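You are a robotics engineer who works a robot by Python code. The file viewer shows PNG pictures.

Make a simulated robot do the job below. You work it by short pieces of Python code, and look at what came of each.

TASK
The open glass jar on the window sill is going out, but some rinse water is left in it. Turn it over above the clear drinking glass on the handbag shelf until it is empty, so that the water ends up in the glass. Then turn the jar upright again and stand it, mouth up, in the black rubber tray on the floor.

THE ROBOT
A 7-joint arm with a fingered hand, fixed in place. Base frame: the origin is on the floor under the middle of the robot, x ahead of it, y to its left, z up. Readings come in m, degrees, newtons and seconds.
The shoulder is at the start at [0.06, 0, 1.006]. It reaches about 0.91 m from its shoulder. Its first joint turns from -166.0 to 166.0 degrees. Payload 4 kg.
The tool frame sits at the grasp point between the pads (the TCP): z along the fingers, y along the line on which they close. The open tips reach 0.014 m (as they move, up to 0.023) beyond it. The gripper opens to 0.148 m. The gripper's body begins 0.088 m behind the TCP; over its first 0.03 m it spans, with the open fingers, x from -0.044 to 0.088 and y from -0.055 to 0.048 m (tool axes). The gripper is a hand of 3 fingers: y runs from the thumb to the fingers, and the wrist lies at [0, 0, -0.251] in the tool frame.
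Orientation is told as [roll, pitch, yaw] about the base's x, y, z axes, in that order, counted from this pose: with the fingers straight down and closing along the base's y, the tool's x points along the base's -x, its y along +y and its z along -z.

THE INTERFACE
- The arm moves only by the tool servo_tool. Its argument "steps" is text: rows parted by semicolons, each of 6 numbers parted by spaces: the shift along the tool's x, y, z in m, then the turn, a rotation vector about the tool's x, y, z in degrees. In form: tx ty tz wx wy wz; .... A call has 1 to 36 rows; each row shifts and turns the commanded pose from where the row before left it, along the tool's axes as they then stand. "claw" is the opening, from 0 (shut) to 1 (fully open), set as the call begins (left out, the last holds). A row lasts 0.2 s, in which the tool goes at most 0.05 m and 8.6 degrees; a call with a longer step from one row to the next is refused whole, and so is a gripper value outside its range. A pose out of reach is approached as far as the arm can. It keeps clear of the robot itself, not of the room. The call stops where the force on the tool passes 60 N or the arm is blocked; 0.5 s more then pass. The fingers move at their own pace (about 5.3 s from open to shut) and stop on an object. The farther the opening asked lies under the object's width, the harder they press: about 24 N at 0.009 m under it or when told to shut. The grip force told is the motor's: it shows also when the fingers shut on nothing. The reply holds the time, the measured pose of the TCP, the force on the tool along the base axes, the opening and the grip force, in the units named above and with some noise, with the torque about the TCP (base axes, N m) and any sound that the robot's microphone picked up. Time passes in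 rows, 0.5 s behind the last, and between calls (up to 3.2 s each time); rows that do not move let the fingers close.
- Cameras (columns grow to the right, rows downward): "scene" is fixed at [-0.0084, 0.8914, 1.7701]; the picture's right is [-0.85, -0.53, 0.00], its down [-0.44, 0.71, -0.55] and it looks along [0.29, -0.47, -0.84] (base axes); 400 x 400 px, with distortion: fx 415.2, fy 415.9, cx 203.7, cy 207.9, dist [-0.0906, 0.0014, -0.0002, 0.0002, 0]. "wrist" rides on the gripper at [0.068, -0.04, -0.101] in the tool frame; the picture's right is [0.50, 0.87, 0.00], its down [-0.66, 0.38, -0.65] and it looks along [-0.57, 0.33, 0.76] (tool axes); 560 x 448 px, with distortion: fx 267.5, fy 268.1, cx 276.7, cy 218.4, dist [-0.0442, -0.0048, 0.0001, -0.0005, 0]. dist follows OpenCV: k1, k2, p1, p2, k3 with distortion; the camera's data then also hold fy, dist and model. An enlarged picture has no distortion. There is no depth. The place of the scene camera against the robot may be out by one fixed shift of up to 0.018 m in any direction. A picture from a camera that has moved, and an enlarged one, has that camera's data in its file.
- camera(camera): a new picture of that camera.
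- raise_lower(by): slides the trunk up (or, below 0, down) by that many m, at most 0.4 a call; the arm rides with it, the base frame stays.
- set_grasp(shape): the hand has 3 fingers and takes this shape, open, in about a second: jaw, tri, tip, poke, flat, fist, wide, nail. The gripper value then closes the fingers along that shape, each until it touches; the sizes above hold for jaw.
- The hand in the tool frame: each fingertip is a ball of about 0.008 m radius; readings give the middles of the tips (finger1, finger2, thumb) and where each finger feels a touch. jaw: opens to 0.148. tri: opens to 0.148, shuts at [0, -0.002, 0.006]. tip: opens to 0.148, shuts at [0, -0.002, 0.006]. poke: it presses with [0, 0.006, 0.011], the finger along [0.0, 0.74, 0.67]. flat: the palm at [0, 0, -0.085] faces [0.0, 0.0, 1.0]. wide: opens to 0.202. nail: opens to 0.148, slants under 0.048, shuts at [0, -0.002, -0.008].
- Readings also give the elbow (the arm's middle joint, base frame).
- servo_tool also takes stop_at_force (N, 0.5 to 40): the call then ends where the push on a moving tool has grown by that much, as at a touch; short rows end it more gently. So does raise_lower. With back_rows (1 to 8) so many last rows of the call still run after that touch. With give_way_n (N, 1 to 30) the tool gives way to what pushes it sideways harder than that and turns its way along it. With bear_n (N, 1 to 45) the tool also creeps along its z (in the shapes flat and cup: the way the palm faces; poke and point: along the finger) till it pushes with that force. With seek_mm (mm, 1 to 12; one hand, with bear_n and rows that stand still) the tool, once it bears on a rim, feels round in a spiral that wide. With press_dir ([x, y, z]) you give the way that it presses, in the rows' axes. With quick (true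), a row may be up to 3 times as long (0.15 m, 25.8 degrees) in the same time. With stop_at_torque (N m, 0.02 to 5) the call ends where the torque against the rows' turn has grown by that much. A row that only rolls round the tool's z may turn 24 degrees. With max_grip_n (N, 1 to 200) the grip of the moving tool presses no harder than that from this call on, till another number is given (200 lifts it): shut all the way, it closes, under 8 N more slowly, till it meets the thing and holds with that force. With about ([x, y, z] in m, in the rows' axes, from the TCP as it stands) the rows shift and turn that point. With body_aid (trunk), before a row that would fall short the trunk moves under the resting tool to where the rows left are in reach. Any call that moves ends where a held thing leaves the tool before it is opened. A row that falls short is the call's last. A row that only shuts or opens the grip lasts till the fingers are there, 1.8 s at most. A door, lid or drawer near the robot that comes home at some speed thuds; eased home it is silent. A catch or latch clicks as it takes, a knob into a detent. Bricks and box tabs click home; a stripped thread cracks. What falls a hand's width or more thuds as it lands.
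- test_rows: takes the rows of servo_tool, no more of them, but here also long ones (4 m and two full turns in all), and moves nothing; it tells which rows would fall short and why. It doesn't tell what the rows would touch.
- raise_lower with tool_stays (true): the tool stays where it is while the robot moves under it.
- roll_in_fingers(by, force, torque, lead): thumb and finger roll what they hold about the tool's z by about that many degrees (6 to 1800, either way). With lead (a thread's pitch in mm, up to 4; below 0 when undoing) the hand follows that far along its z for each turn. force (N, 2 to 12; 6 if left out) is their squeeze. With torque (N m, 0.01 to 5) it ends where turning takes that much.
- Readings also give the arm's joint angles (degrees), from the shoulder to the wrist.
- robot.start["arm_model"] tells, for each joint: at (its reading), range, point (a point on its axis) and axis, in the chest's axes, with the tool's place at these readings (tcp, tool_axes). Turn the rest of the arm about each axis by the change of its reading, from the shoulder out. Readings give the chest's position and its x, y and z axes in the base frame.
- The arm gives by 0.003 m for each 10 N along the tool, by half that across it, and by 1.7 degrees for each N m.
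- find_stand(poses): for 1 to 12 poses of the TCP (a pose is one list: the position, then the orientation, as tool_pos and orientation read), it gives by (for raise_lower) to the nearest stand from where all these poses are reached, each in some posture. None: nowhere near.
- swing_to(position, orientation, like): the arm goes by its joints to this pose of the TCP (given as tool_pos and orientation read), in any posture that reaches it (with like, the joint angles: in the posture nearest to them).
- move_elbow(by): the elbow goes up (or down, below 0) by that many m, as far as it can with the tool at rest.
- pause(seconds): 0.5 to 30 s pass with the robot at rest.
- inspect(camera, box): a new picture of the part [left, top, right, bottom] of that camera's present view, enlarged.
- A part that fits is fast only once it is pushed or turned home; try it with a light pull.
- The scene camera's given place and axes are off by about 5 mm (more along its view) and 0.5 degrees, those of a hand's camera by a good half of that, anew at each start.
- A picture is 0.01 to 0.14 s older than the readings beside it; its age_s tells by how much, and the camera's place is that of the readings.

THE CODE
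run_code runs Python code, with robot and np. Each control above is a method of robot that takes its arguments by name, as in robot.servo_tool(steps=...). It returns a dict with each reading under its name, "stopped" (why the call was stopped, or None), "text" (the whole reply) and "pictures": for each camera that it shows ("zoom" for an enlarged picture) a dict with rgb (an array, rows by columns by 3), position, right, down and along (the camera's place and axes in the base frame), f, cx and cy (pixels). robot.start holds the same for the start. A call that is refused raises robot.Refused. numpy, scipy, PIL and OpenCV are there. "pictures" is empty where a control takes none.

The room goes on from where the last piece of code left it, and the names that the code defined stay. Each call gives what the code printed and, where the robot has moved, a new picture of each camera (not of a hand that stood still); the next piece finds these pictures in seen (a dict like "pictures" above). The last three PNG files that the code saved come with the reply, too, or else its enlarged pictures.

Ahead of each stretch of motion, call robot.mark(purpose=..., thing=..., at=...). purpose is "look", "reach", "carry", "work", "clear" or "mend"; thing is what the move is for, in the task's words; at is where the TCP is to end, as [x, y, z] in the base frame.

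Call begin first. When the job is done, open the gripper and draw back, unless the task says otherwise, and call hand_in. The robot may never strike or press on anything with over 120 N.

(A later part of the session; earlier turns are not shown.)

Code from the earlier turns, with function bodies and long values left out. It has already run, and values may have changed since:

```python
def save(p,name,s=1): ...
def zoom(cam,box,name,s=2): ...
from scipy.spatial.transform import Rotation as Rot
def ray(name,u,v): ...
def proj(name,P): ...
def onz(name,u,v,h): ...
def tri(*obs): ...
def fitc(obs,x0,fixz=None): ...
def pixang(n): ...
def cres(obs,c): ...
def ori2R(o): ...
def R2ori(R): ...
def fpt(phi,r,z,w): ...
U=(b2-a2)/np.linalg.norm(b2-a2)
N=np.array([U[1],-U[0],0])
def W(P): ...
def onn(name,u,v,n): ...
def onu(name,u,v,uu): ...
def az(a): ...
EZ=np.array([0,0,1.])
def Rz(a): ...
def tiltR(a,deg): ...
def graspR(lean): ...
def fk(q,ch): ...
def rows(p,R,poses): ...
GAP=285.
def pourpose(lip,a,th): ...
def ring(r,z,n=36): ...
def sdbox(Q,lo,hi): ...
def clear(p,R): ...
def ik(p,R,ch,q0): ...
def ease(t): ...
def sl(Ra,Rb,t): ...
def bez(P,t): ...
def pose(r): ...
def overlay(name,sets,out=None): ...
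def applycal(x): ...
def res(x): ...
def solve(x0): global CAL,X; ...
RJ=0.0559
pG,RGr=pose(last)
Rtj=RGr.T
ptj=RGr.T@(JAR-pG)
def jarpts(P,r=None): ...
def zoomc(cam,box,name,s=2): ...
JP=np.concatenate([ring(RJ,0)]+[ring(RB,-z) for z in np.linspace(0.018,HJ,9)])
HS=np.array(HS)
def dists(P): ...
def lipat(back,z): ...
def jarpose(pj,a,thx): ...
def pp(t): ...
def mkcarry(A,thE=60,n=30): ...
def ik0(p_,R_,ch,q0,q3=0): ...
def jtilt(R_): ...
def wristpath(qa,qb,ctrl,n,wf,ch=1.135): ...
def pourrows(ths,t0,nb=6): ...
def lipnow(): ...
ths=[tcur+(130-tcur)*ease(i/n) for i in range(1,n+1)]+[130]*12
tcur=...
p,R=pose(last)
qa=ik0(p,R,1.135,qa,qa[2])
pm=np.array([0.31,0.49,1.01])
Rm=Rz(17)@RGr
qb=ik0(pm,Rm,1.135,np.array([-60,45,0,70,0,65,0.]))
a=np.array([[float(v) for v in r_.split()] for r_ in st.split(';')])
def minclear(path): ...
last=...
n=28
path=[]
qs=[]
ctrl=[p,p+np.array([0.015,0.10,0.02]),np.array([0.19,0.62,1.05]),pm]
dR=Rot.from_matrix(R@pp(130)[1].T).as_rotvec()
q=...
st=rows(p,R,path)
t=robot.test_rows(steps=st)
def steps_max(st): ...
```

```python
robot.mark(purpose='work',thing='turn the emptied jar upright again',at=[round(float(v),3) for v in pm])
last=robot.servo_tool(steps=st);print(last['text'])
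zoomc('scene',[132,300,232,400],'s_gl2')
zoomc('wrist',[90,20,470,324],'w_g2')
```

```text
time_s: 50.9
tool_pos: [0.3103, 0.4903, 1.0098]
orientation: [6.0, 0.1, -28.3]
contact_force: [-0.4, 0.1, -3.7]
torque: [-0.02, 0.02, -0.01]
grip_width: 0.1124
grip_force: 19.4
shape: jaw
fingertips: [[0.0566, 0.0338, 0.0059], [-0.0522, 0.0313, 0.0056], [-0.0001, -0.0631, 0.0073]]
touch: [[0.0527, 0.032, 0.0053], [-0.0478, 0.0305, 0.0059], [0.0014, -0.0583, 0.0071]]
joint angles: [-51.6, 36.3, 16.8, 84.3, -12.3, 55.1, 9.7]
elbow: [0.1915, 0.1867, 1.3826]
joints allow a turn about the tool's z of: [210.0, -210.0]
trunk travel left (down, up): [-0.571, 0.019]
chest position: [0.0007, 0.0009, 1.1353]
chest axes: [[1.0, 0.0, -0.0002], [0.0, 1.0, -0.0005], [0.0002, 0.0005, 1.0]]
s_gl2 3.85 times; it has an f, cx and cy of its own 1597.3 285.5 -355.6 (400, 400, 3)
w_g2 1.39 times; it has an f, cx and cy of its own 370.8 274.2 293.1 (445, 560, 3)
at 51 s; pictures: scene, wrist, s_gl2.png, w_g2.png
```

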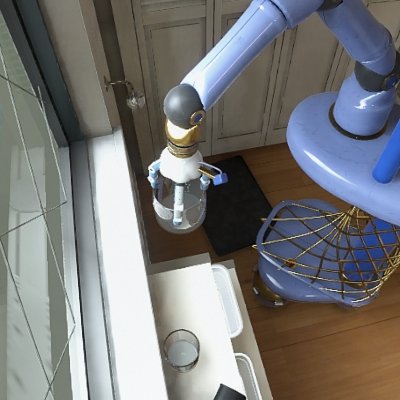

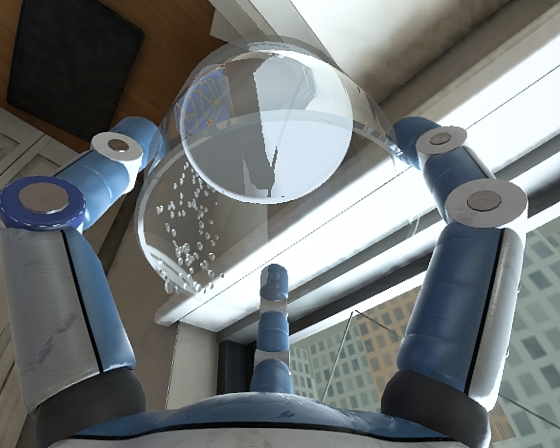

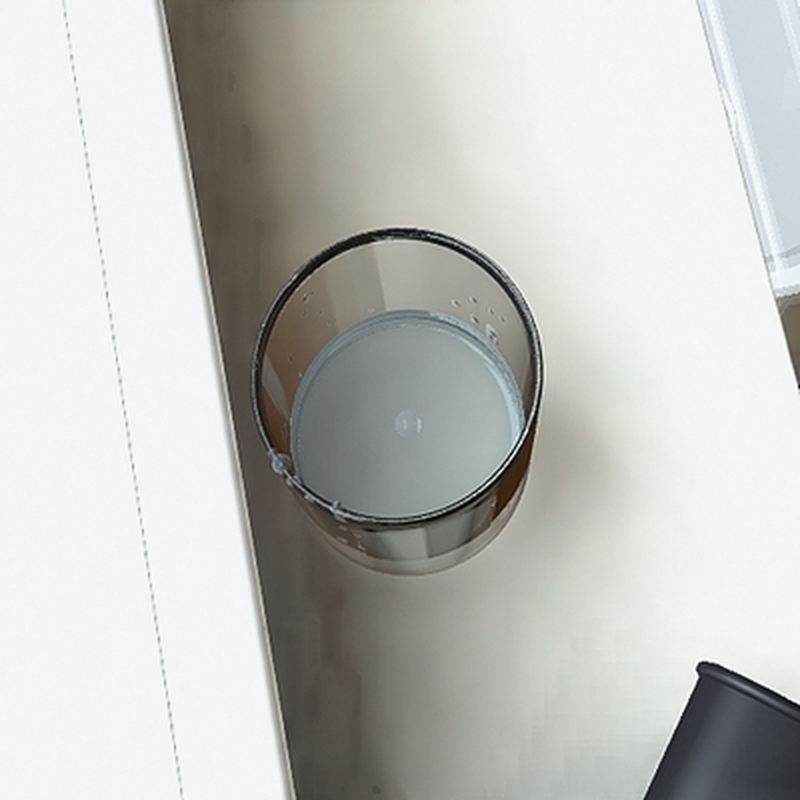

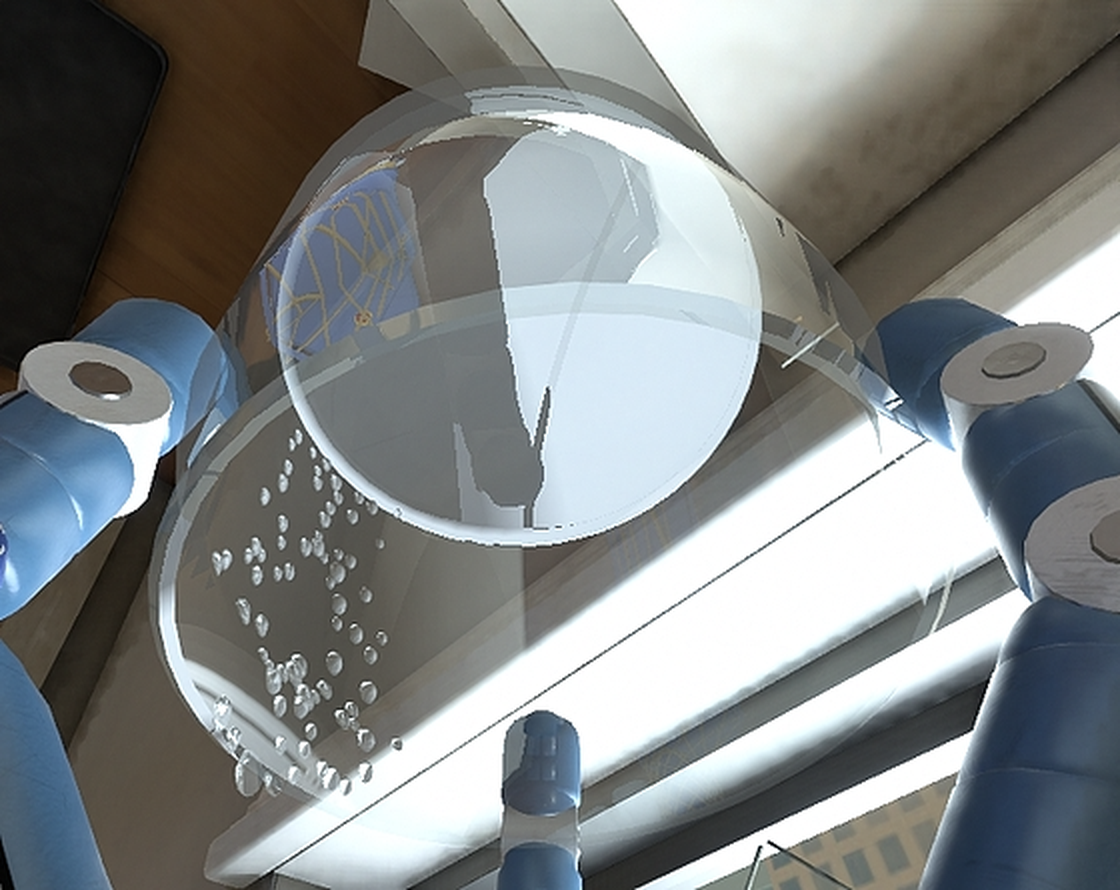

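```python
zoomc('wrist',[0,0,200,160],'w_tray2')
TG=np.array([0.53,-0.16,0.0])
overlay('w_tray2',[(ring(0.059,0.005)+TG,'red'),(np.array([[0.391,0.1357,0.018],[0.5996,-0.4474,0.018]]),'yellow')],'w_tray2')
zoomc('scene',[160,80,400,320],'s_tray2')
overlay('s_tray2',[(ring(0.059,0.005)+TG,'red'),(np.array([[0.391,0.1357,0.018],[0.5996,-0.4474,0.018]]),'yellow')],'s_tray2')
p,R=pose(last);Rt=Rz(-60)@RGr
for zz in (0.6,0.55,0.5,0.47):
    print(zz,robot.test_rows(steps=rows(p,R,[(np.array([0.53,0.15,0.9]),Rz(-25)@RGr),(TG+EZ*0.7,Rt),(TG+EZ*zz,Rt)]))['text'])
print(robot.find_stand(poses=[list(TG+EZ*0.075)+list(R2ori(Rt))])['text'])
```

```text
w_tray2 2.35 times; it has an f, cx and cy of its own 627.9 740.1 582.9 (445, 560, 3)
s_tray2 1.62 times; it has an f, cx and cy of its own 672.9 71.7 213.2 (400, 400, 3)
0.6 every row is in reach
fingertips at the last pose, as now bent (base frame): [[0.579, -0.115, 0.599], [0.548, -0.221, 0.599], [0.471, -0.145, 0.588]]
0.55 every row is in reach
fingertips at the last pose, as now bent (base frame): [[0.579, -0.115, 0.549], [0.548, -0.221, 0.549], [0.471, -0.145, 0.538]]
0.5 every row is in reach
fingertips at the last pose, as now bent (base frame): [[0.579, -0.115, 0.499], [0.548, -0.221, 0.499], [0.471, -0.145, 0.488]]
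0.47 every row is in reach
fingertips at the last pose, as now bent (base frame): [[0.579, -0.115, 0.469], [0.548, -0.221, 0.469], [0.471, -0.145, 0.458]]
by: -0.5
at 51 s; pictures: scene, wrist, w_tray2.png, s_tray2.png
```

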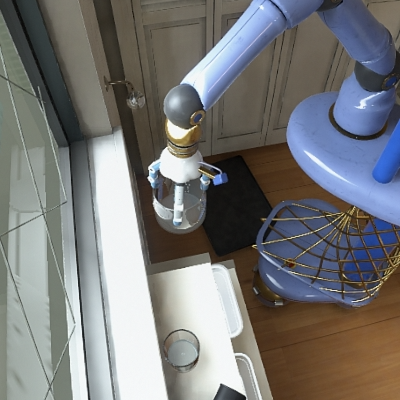

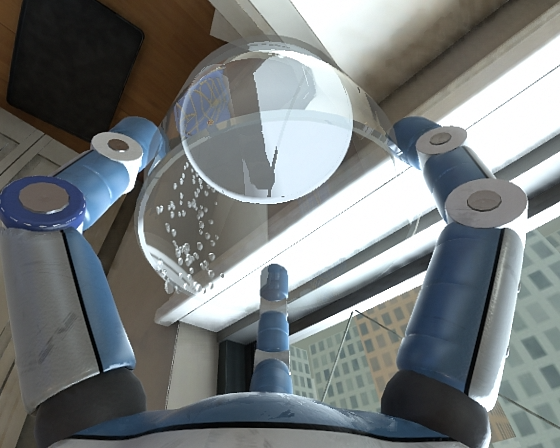

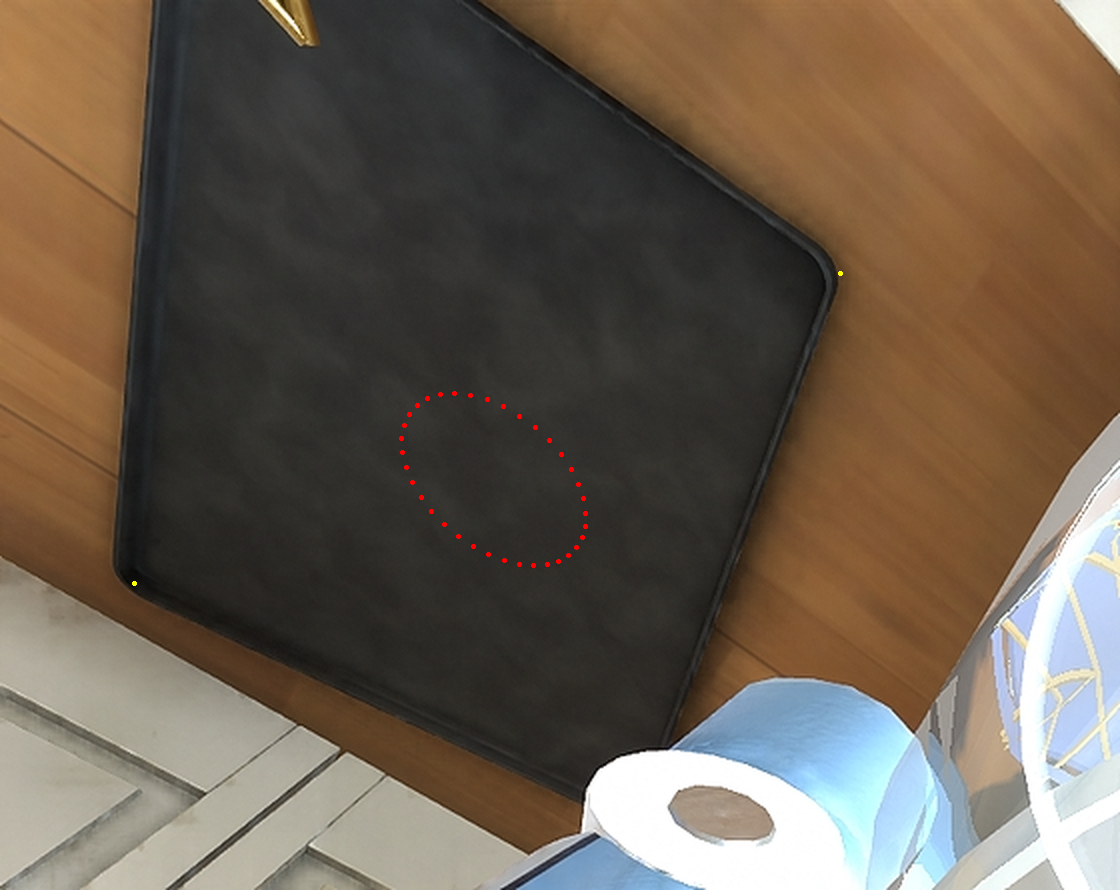

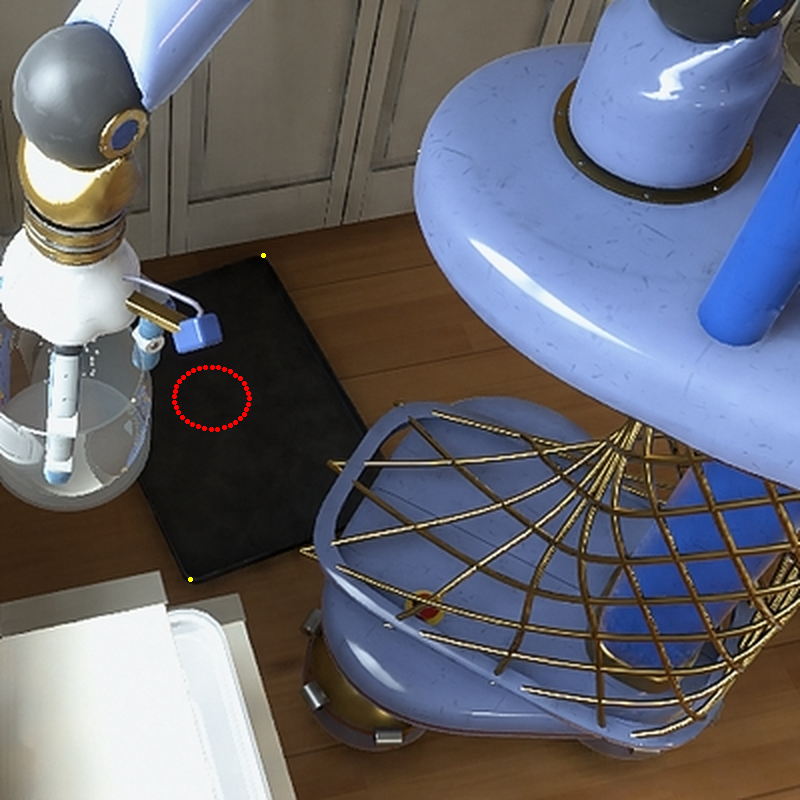

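```python
TG=np.array([0.52,-0.16,0.0]);pt=TG+EZ*0.535
p,R=pose(last);n=32
ctrl=[p,np.array([0.46,0.30,1.0]),TG+np.array([0.02,0.03,0.86]),pt]
ss=np.linspace(0,1,400);B=np.array([bez(ctrl,s) for s in ss]);L=np.concatenate([[0],np.cumsum(np.linalg.norm(np.diff(B,axis=0),axis=1))])
v=np.array([ease(min(1,(i+0.7)/7,(n-i-0.3)/7)) for i in range(n)]);S=np.cumsum(v)/v.sum()
path=[]
for s in S:
    P_=bez(ctrl,np.interp(s*L[-1],L,ss));a0=np.arctan2(p[1],p[0]-0.06);a1=np.arctan2(pt[1],pt[0]-0.06)
    path.append((P_,sl(R,Rt,(np.arctan2(P_[1],P_[0]-0.06)-a0)/(a1-a0))))
st=rows(p,R,path);t=robot.test_rows(steps=rows(p,R,path+[(TG+EZ*0.5,Rt),(TG+EZ*0.465,Rt)]));print(t['text'],steps_max(st),minclear(path))
hb=N*0.617+U*-0.134+EZ*1.064
print('holdback',min(np.linalg.norm((R_@HS[:,:3].T).T+P_-hb,axis=1).min() for P_,R_ in path))
if t['text'].startswith('every row') and steps_max(st)[0]<0.05 and minclear(path)>0.03:
    robot.mark(purpose='carry',thing='open glass jar to the black rubber tray',at=[0.52,-0.16,0.08])
    last=robot.servo_tool(steps=st);print(last['text'])
    if last['stopped'] is None and np.linalg.norm(np.array(last['tool_pos'])-pt)<0.012:
        last=robot.raise_lower(by=-0.4);print(last['text'])
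```

```text
every row is in reach
fingertips at the last pose, as now bent (base frame): [[0.568, -0.115, 0.464], [0.537, -0.221, 0.464], [0.46, -0.145, 0.453]] (np.float64(0.03576099131735584), np.float64(4.011895437321367)) 0.04979821243793544
holdback 0.08403991729673883
time_s: 57.7
tool_pos: [0.5203, -0.1613, 0.5354]
orientation: [5.8, -0.3, -105.2]
contact_force: [0.6, 0.1, -2.7]
torque: [-0.01, 0.03, 0.02]
grip_width: 0.1124
grip_force: 19.9
shape: jaw
fingertips: [[0.0572, 0.0343, 0.0055], [-0.0522, 0.0313, 0.0056], [-0.0001, -0.0631, 0.0073]]
touch: [[0.0514, 0.0328, 0.0057], [-0.0492, 0.0297, 0.006], [0.0013, -0.058, 0.0074]]
joint angles: [19.3, 92.0, -0.1, 71.5, 1.4, 10.7, -5.5]
elbow: [0.3776, -0.1105, 1.083]
joints allow a turn about the tool's z of: [230.0, -220.0]
trunk travel left (down, up): [-0.571, 0.019]
chest position: [0.0003, 0.0016, 1.1352]
chest axes: [[1.0, 0.0, -0.0003], [0.0, 1.0, 0.0], [0.0003, 0.0, 1.0]]
time_s: 63.2
tool_pos: [0.5203, -0.1628, 0.137]
orientation: [6.1, 0.0, -105.2]
contact_force: [-0.3, -0.1, -3.7]
torque: [-0.01, -0.02, 0.01]
grip_width: 0.1124
grip_force: 20.0
shape: jaw
fingertips: [[0.0572, 0.0343, 0.0055], [-0.0522, 0.0313, 0.0056], [-0.0001, -0.0631, 0.0073]]
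touch: [[0.0519, 0.0329, 0.0058], [-0.0489, 0.0297, 0.0058], [0.0012, -0.0579, 0.0073]]
joint angles: [20.0, 92.0, 0.5, 71.8, -0.1, 10.1, -4.8]
elbow: [0.3735, -0.1118, 0.685]
trunk travel left (down, up): [-0.171, 0.419]
chest position: [0.0002, -0.0011, 0.7345]
chest axes: [[1.0, 0.0, -0.0003], [0.0, 1.0, 0.0001], [0.0003, -0.0001, 1.0]]
at 63 s; pictures: scene, wrist
```

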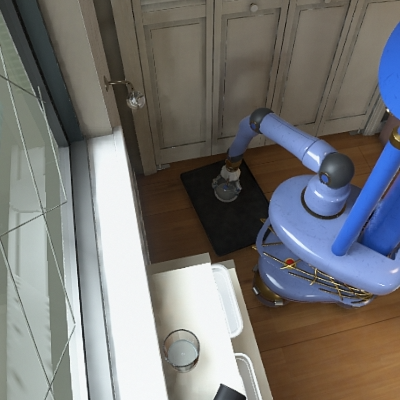

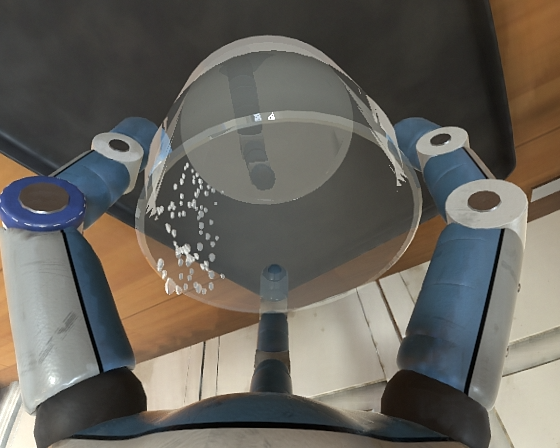

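```python
p,R=pose(last)
d=np.cumsum([0.003]+[0.005]*8+[0.004,0.003]+[0.002]*8)
st=rows(p,R,[(p-EZ*x,R) for x in d]);t=robot.test_rows(steps=st);print(t['text'])
if t['text'].startswith('every row'):
    last=robot.servo_tool(steps=st,stop_at_force=3);print(last['stopped'],last['text'])
```

```text
every row is in reach
fingertips at the last pose, as now bent (base frame): [[0.57, -0.115, 0.068], [0.538, -0.221, 0.068], [0.461, -0.145, 0.056]]
stopped in row 19: the force on the tool changed by as much as was asked; the commanded pose now lies on the row's line, as far along as the tool got time_s: 67.5
tool_pos: [0.519, -0.1621, 0.0759]
orientation: [6.0, 0.0, -105.2]
contact_force: [0.6, 0.3, -1.6]
torque: [0.0, 0.08, -0.01]
grip_width: 0.1123
grip_force: 19.8
shape: jaw
fingertips: [[0.0572, 0.0343, 0.0055], [-0.0535, 0.0327, 0.0065], [-0.0001, -0.0631, 0.0073]]
touch: [[0.0519, 0.0326, 0.0056], [-0.0488, 0.031, 0.0054], [0.0008, -0.0584, 0.007]]
joint angles: [19.9, 104.2, 0.5, 56.0, -0.1, 13.8, -4.8]
elbow: [0.3571, -0.1069, 0.619]
joints allow a turn about the tool's z of: [220.0, -210.0]
trunk travel left (down, up): [-0.171, 0.419]
chest position: [0.0002, -0.001, 0.7345]
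chest axes: [[1.0, 0.0, -0.0002], [0.0, 1.0, 0.0], [0.0002, 0.0, 1.0]]
stopped in row 19: the force on the tool changed by as much as was asked; the commanded pose now lies on the row's line, as far along as the tool got
at 67 s; pictures: scene, wrist
```

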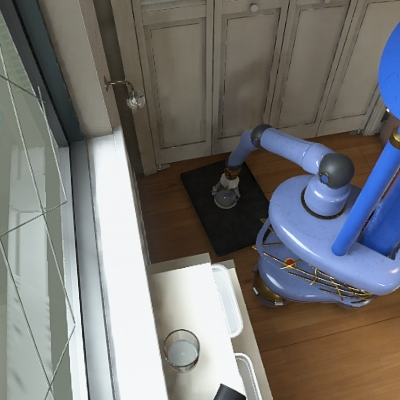

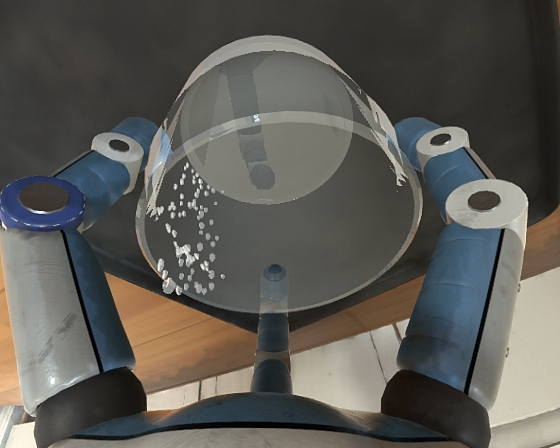

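```python
p,R=pose(last)
robot.mark(purpose='clear',thing='open glass jar',at=[round(float(v),3) for v in p+EZ*0.22])
last=robot.servo_tool(steps='0 0 0 0 0 0',claw=1);print(last['text'])
if last['grip_width']>0.14 and not last.get('touch'):
    p,R=pose(last);n=12
    last=robot.servo_tool(steps=rows(p,R,[(p+EZ*0.22*ease(i/n),R) for i in range(1,n+1)]));print(last['text'])
zoomc('scene',[170,140,290,260],'s_end')
overlay('s_end',[(ring(RJ,0.101)+[0.519,-0.162,0],'red')],'s_end')
zoomc('scene',[110,250,260,400],'s_end2')
zoomc('wrist',[160,0,400,192],'w_end')
```

```text
time_s: 69.7
tool_pos: [0.5202, -0.1595, 0.076]
orientation: [6.2, -0.2, -105.2]
contact_force: [0.2, 0.6, 0.6]
mean force: [-0.01, 0.12, -0.4]
torque: [0.02, 0.03, -0.01]
grip_width: 0.1477
grip_force: 0.0
shape: jaw
fingertips: [[0.0712, 0.041, 0.0062], [-0.0702, 0.0412, 0.0058], [-0.0003, -0.0821, 0.0058]]
joint angles: [19.8, 104.4, 0.6, 55.7, 0.0, 13.8, -4.8]
elbow: [0.3612, -0.1078, 0.6167]
joints allow a turn about the tool's z of: [220.0, -210.0]
trunk travel left (down, up): [-0.171, 0.419]
chest position: [0.0001, -0.001, 0.7345]
chest axes: [[1.0, 0.0, -0.0001], [0.0, 1.0, 0.0], [0.0001, 0.0, 1.0]]
time_s: 72.4
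tool_pos: [0.5211, -0.1607, 0.2943]
orientation: [6.2, -0.2, -105.2]
contact_force: [-0.1, -0.6, -0.2]
torque: [0.02, 0.01, 0.01]
grip_width: 0.1477
grip_force: 0.1
shape: jaw
fingertips: [[0.0712, 0.041, 0.0062], [-0.0702, 0.0412, 0.0058], [-0.0003, -0.0821, 0.0058]]
joint angles: [20.0, 66.0, 0.6, 95.2, 0.0, 12.5, -4.7]
elbow: [0.3617, -0.1081, 0.838]
joints allow a turn about the tool's z of: [230.0, -220.0]
trunk travel left (down, up): [-0.171, 0.419]
chest position: [0.0, -0.001, 0.7345]
chest axes: [[1.0, 0.0, 0.0], [0.0, 1.0, 0.0], [0.0, 0.0, 1.0]]
s_end 3.32 times; it has an f, cx and cy of its own 1376.4 112.1 226.3 (400, 400, 3)
s_end2 2.58 times; it has an f, cx and cy of its own 1073.1 249.9 -108.8 (400, 400, 3)
w_end 2.20 times; it has an f, cx and cy of its own 588.5 271.6 503.3 (445, 560, 3)
at 72 s; pictures: scene, wrist, s_end.png, s_end2.png, w_end.png
```

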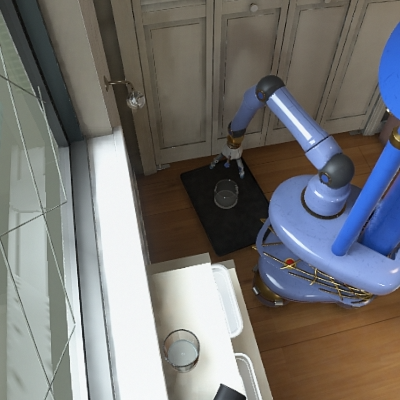

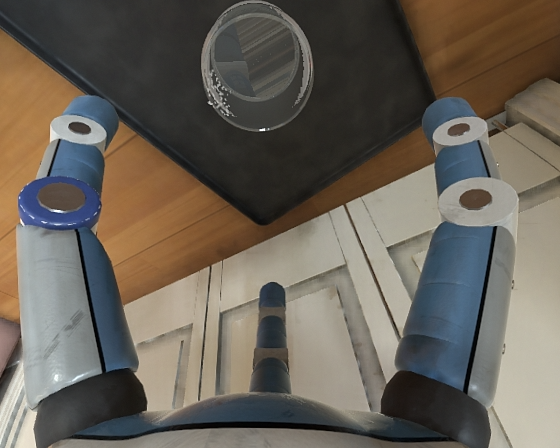

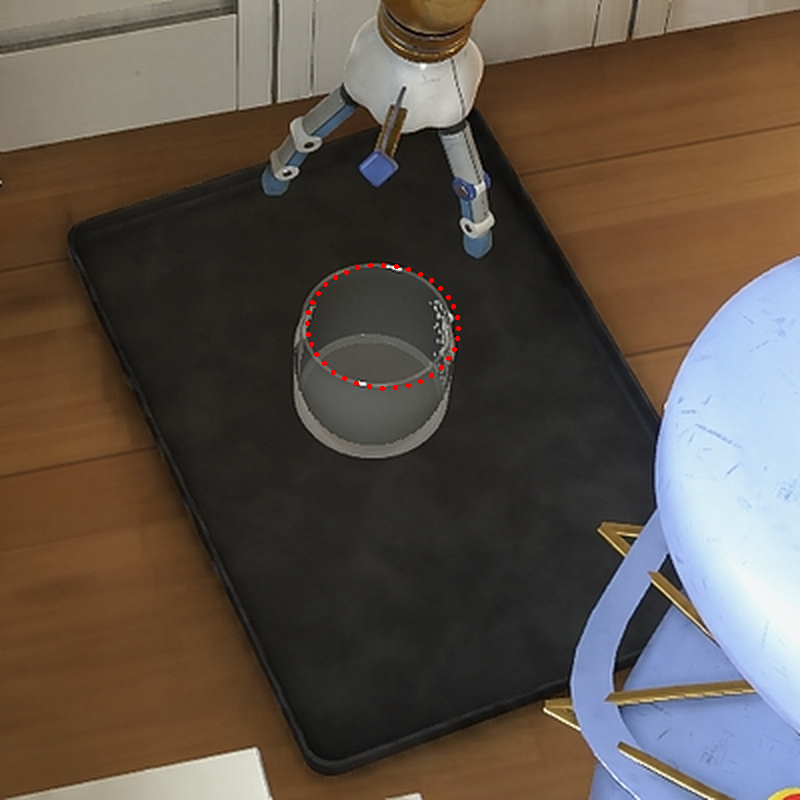

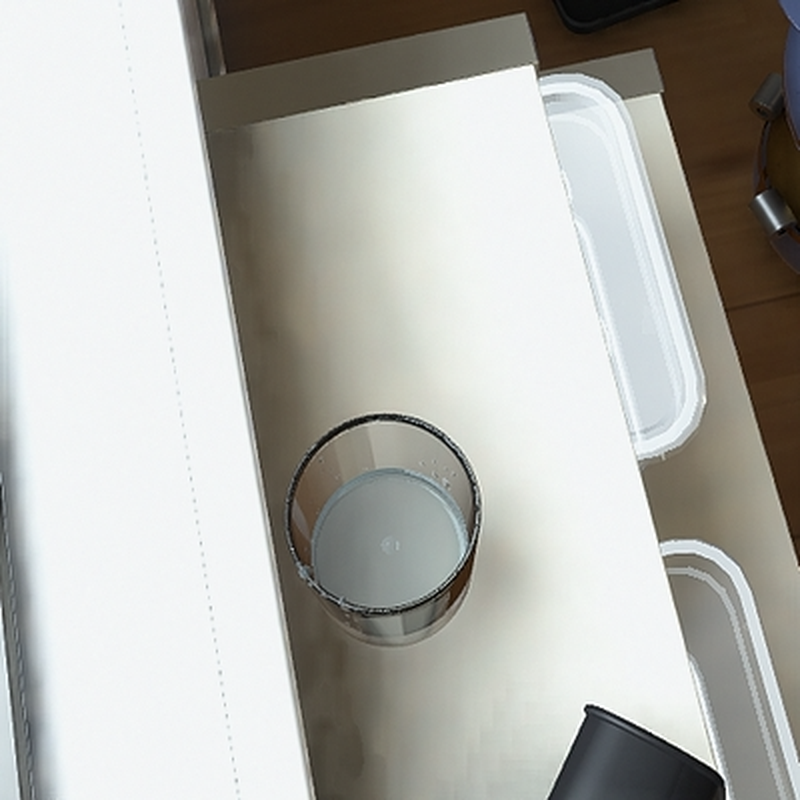

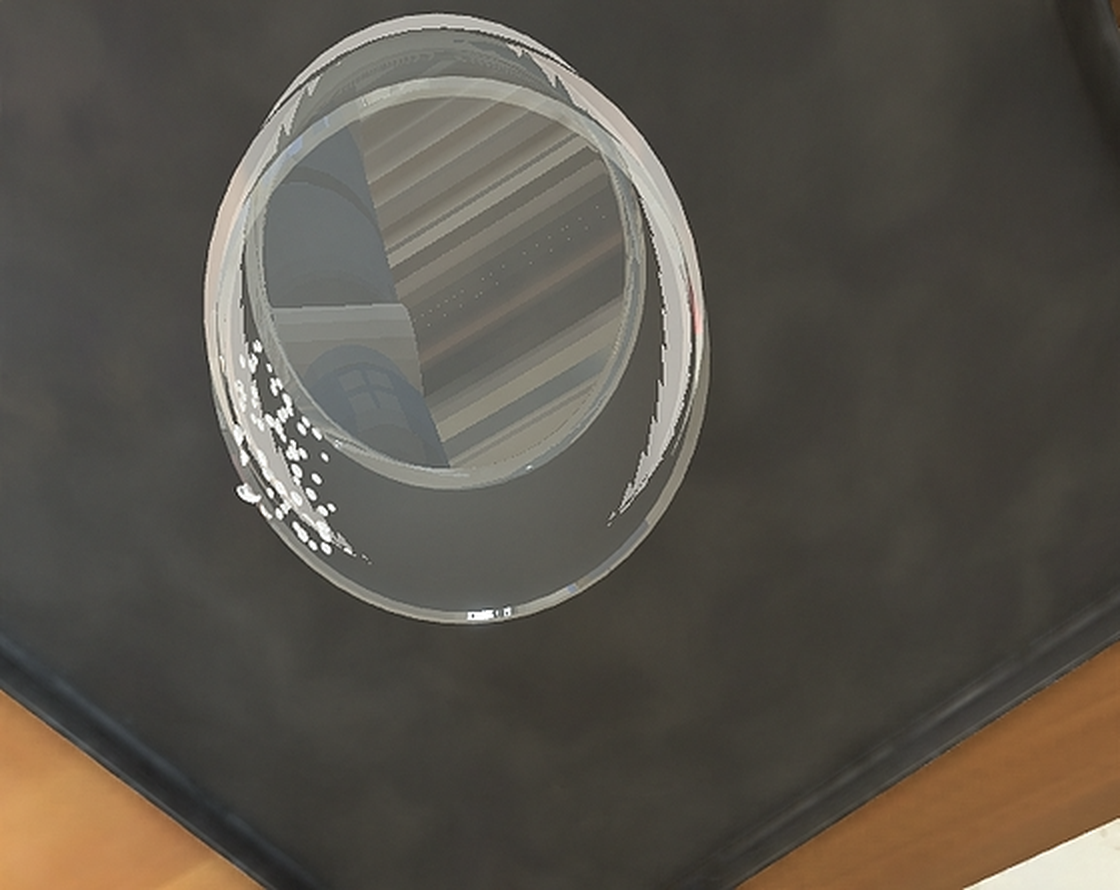

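Request:
hand_in()

```text
Handed in.
```

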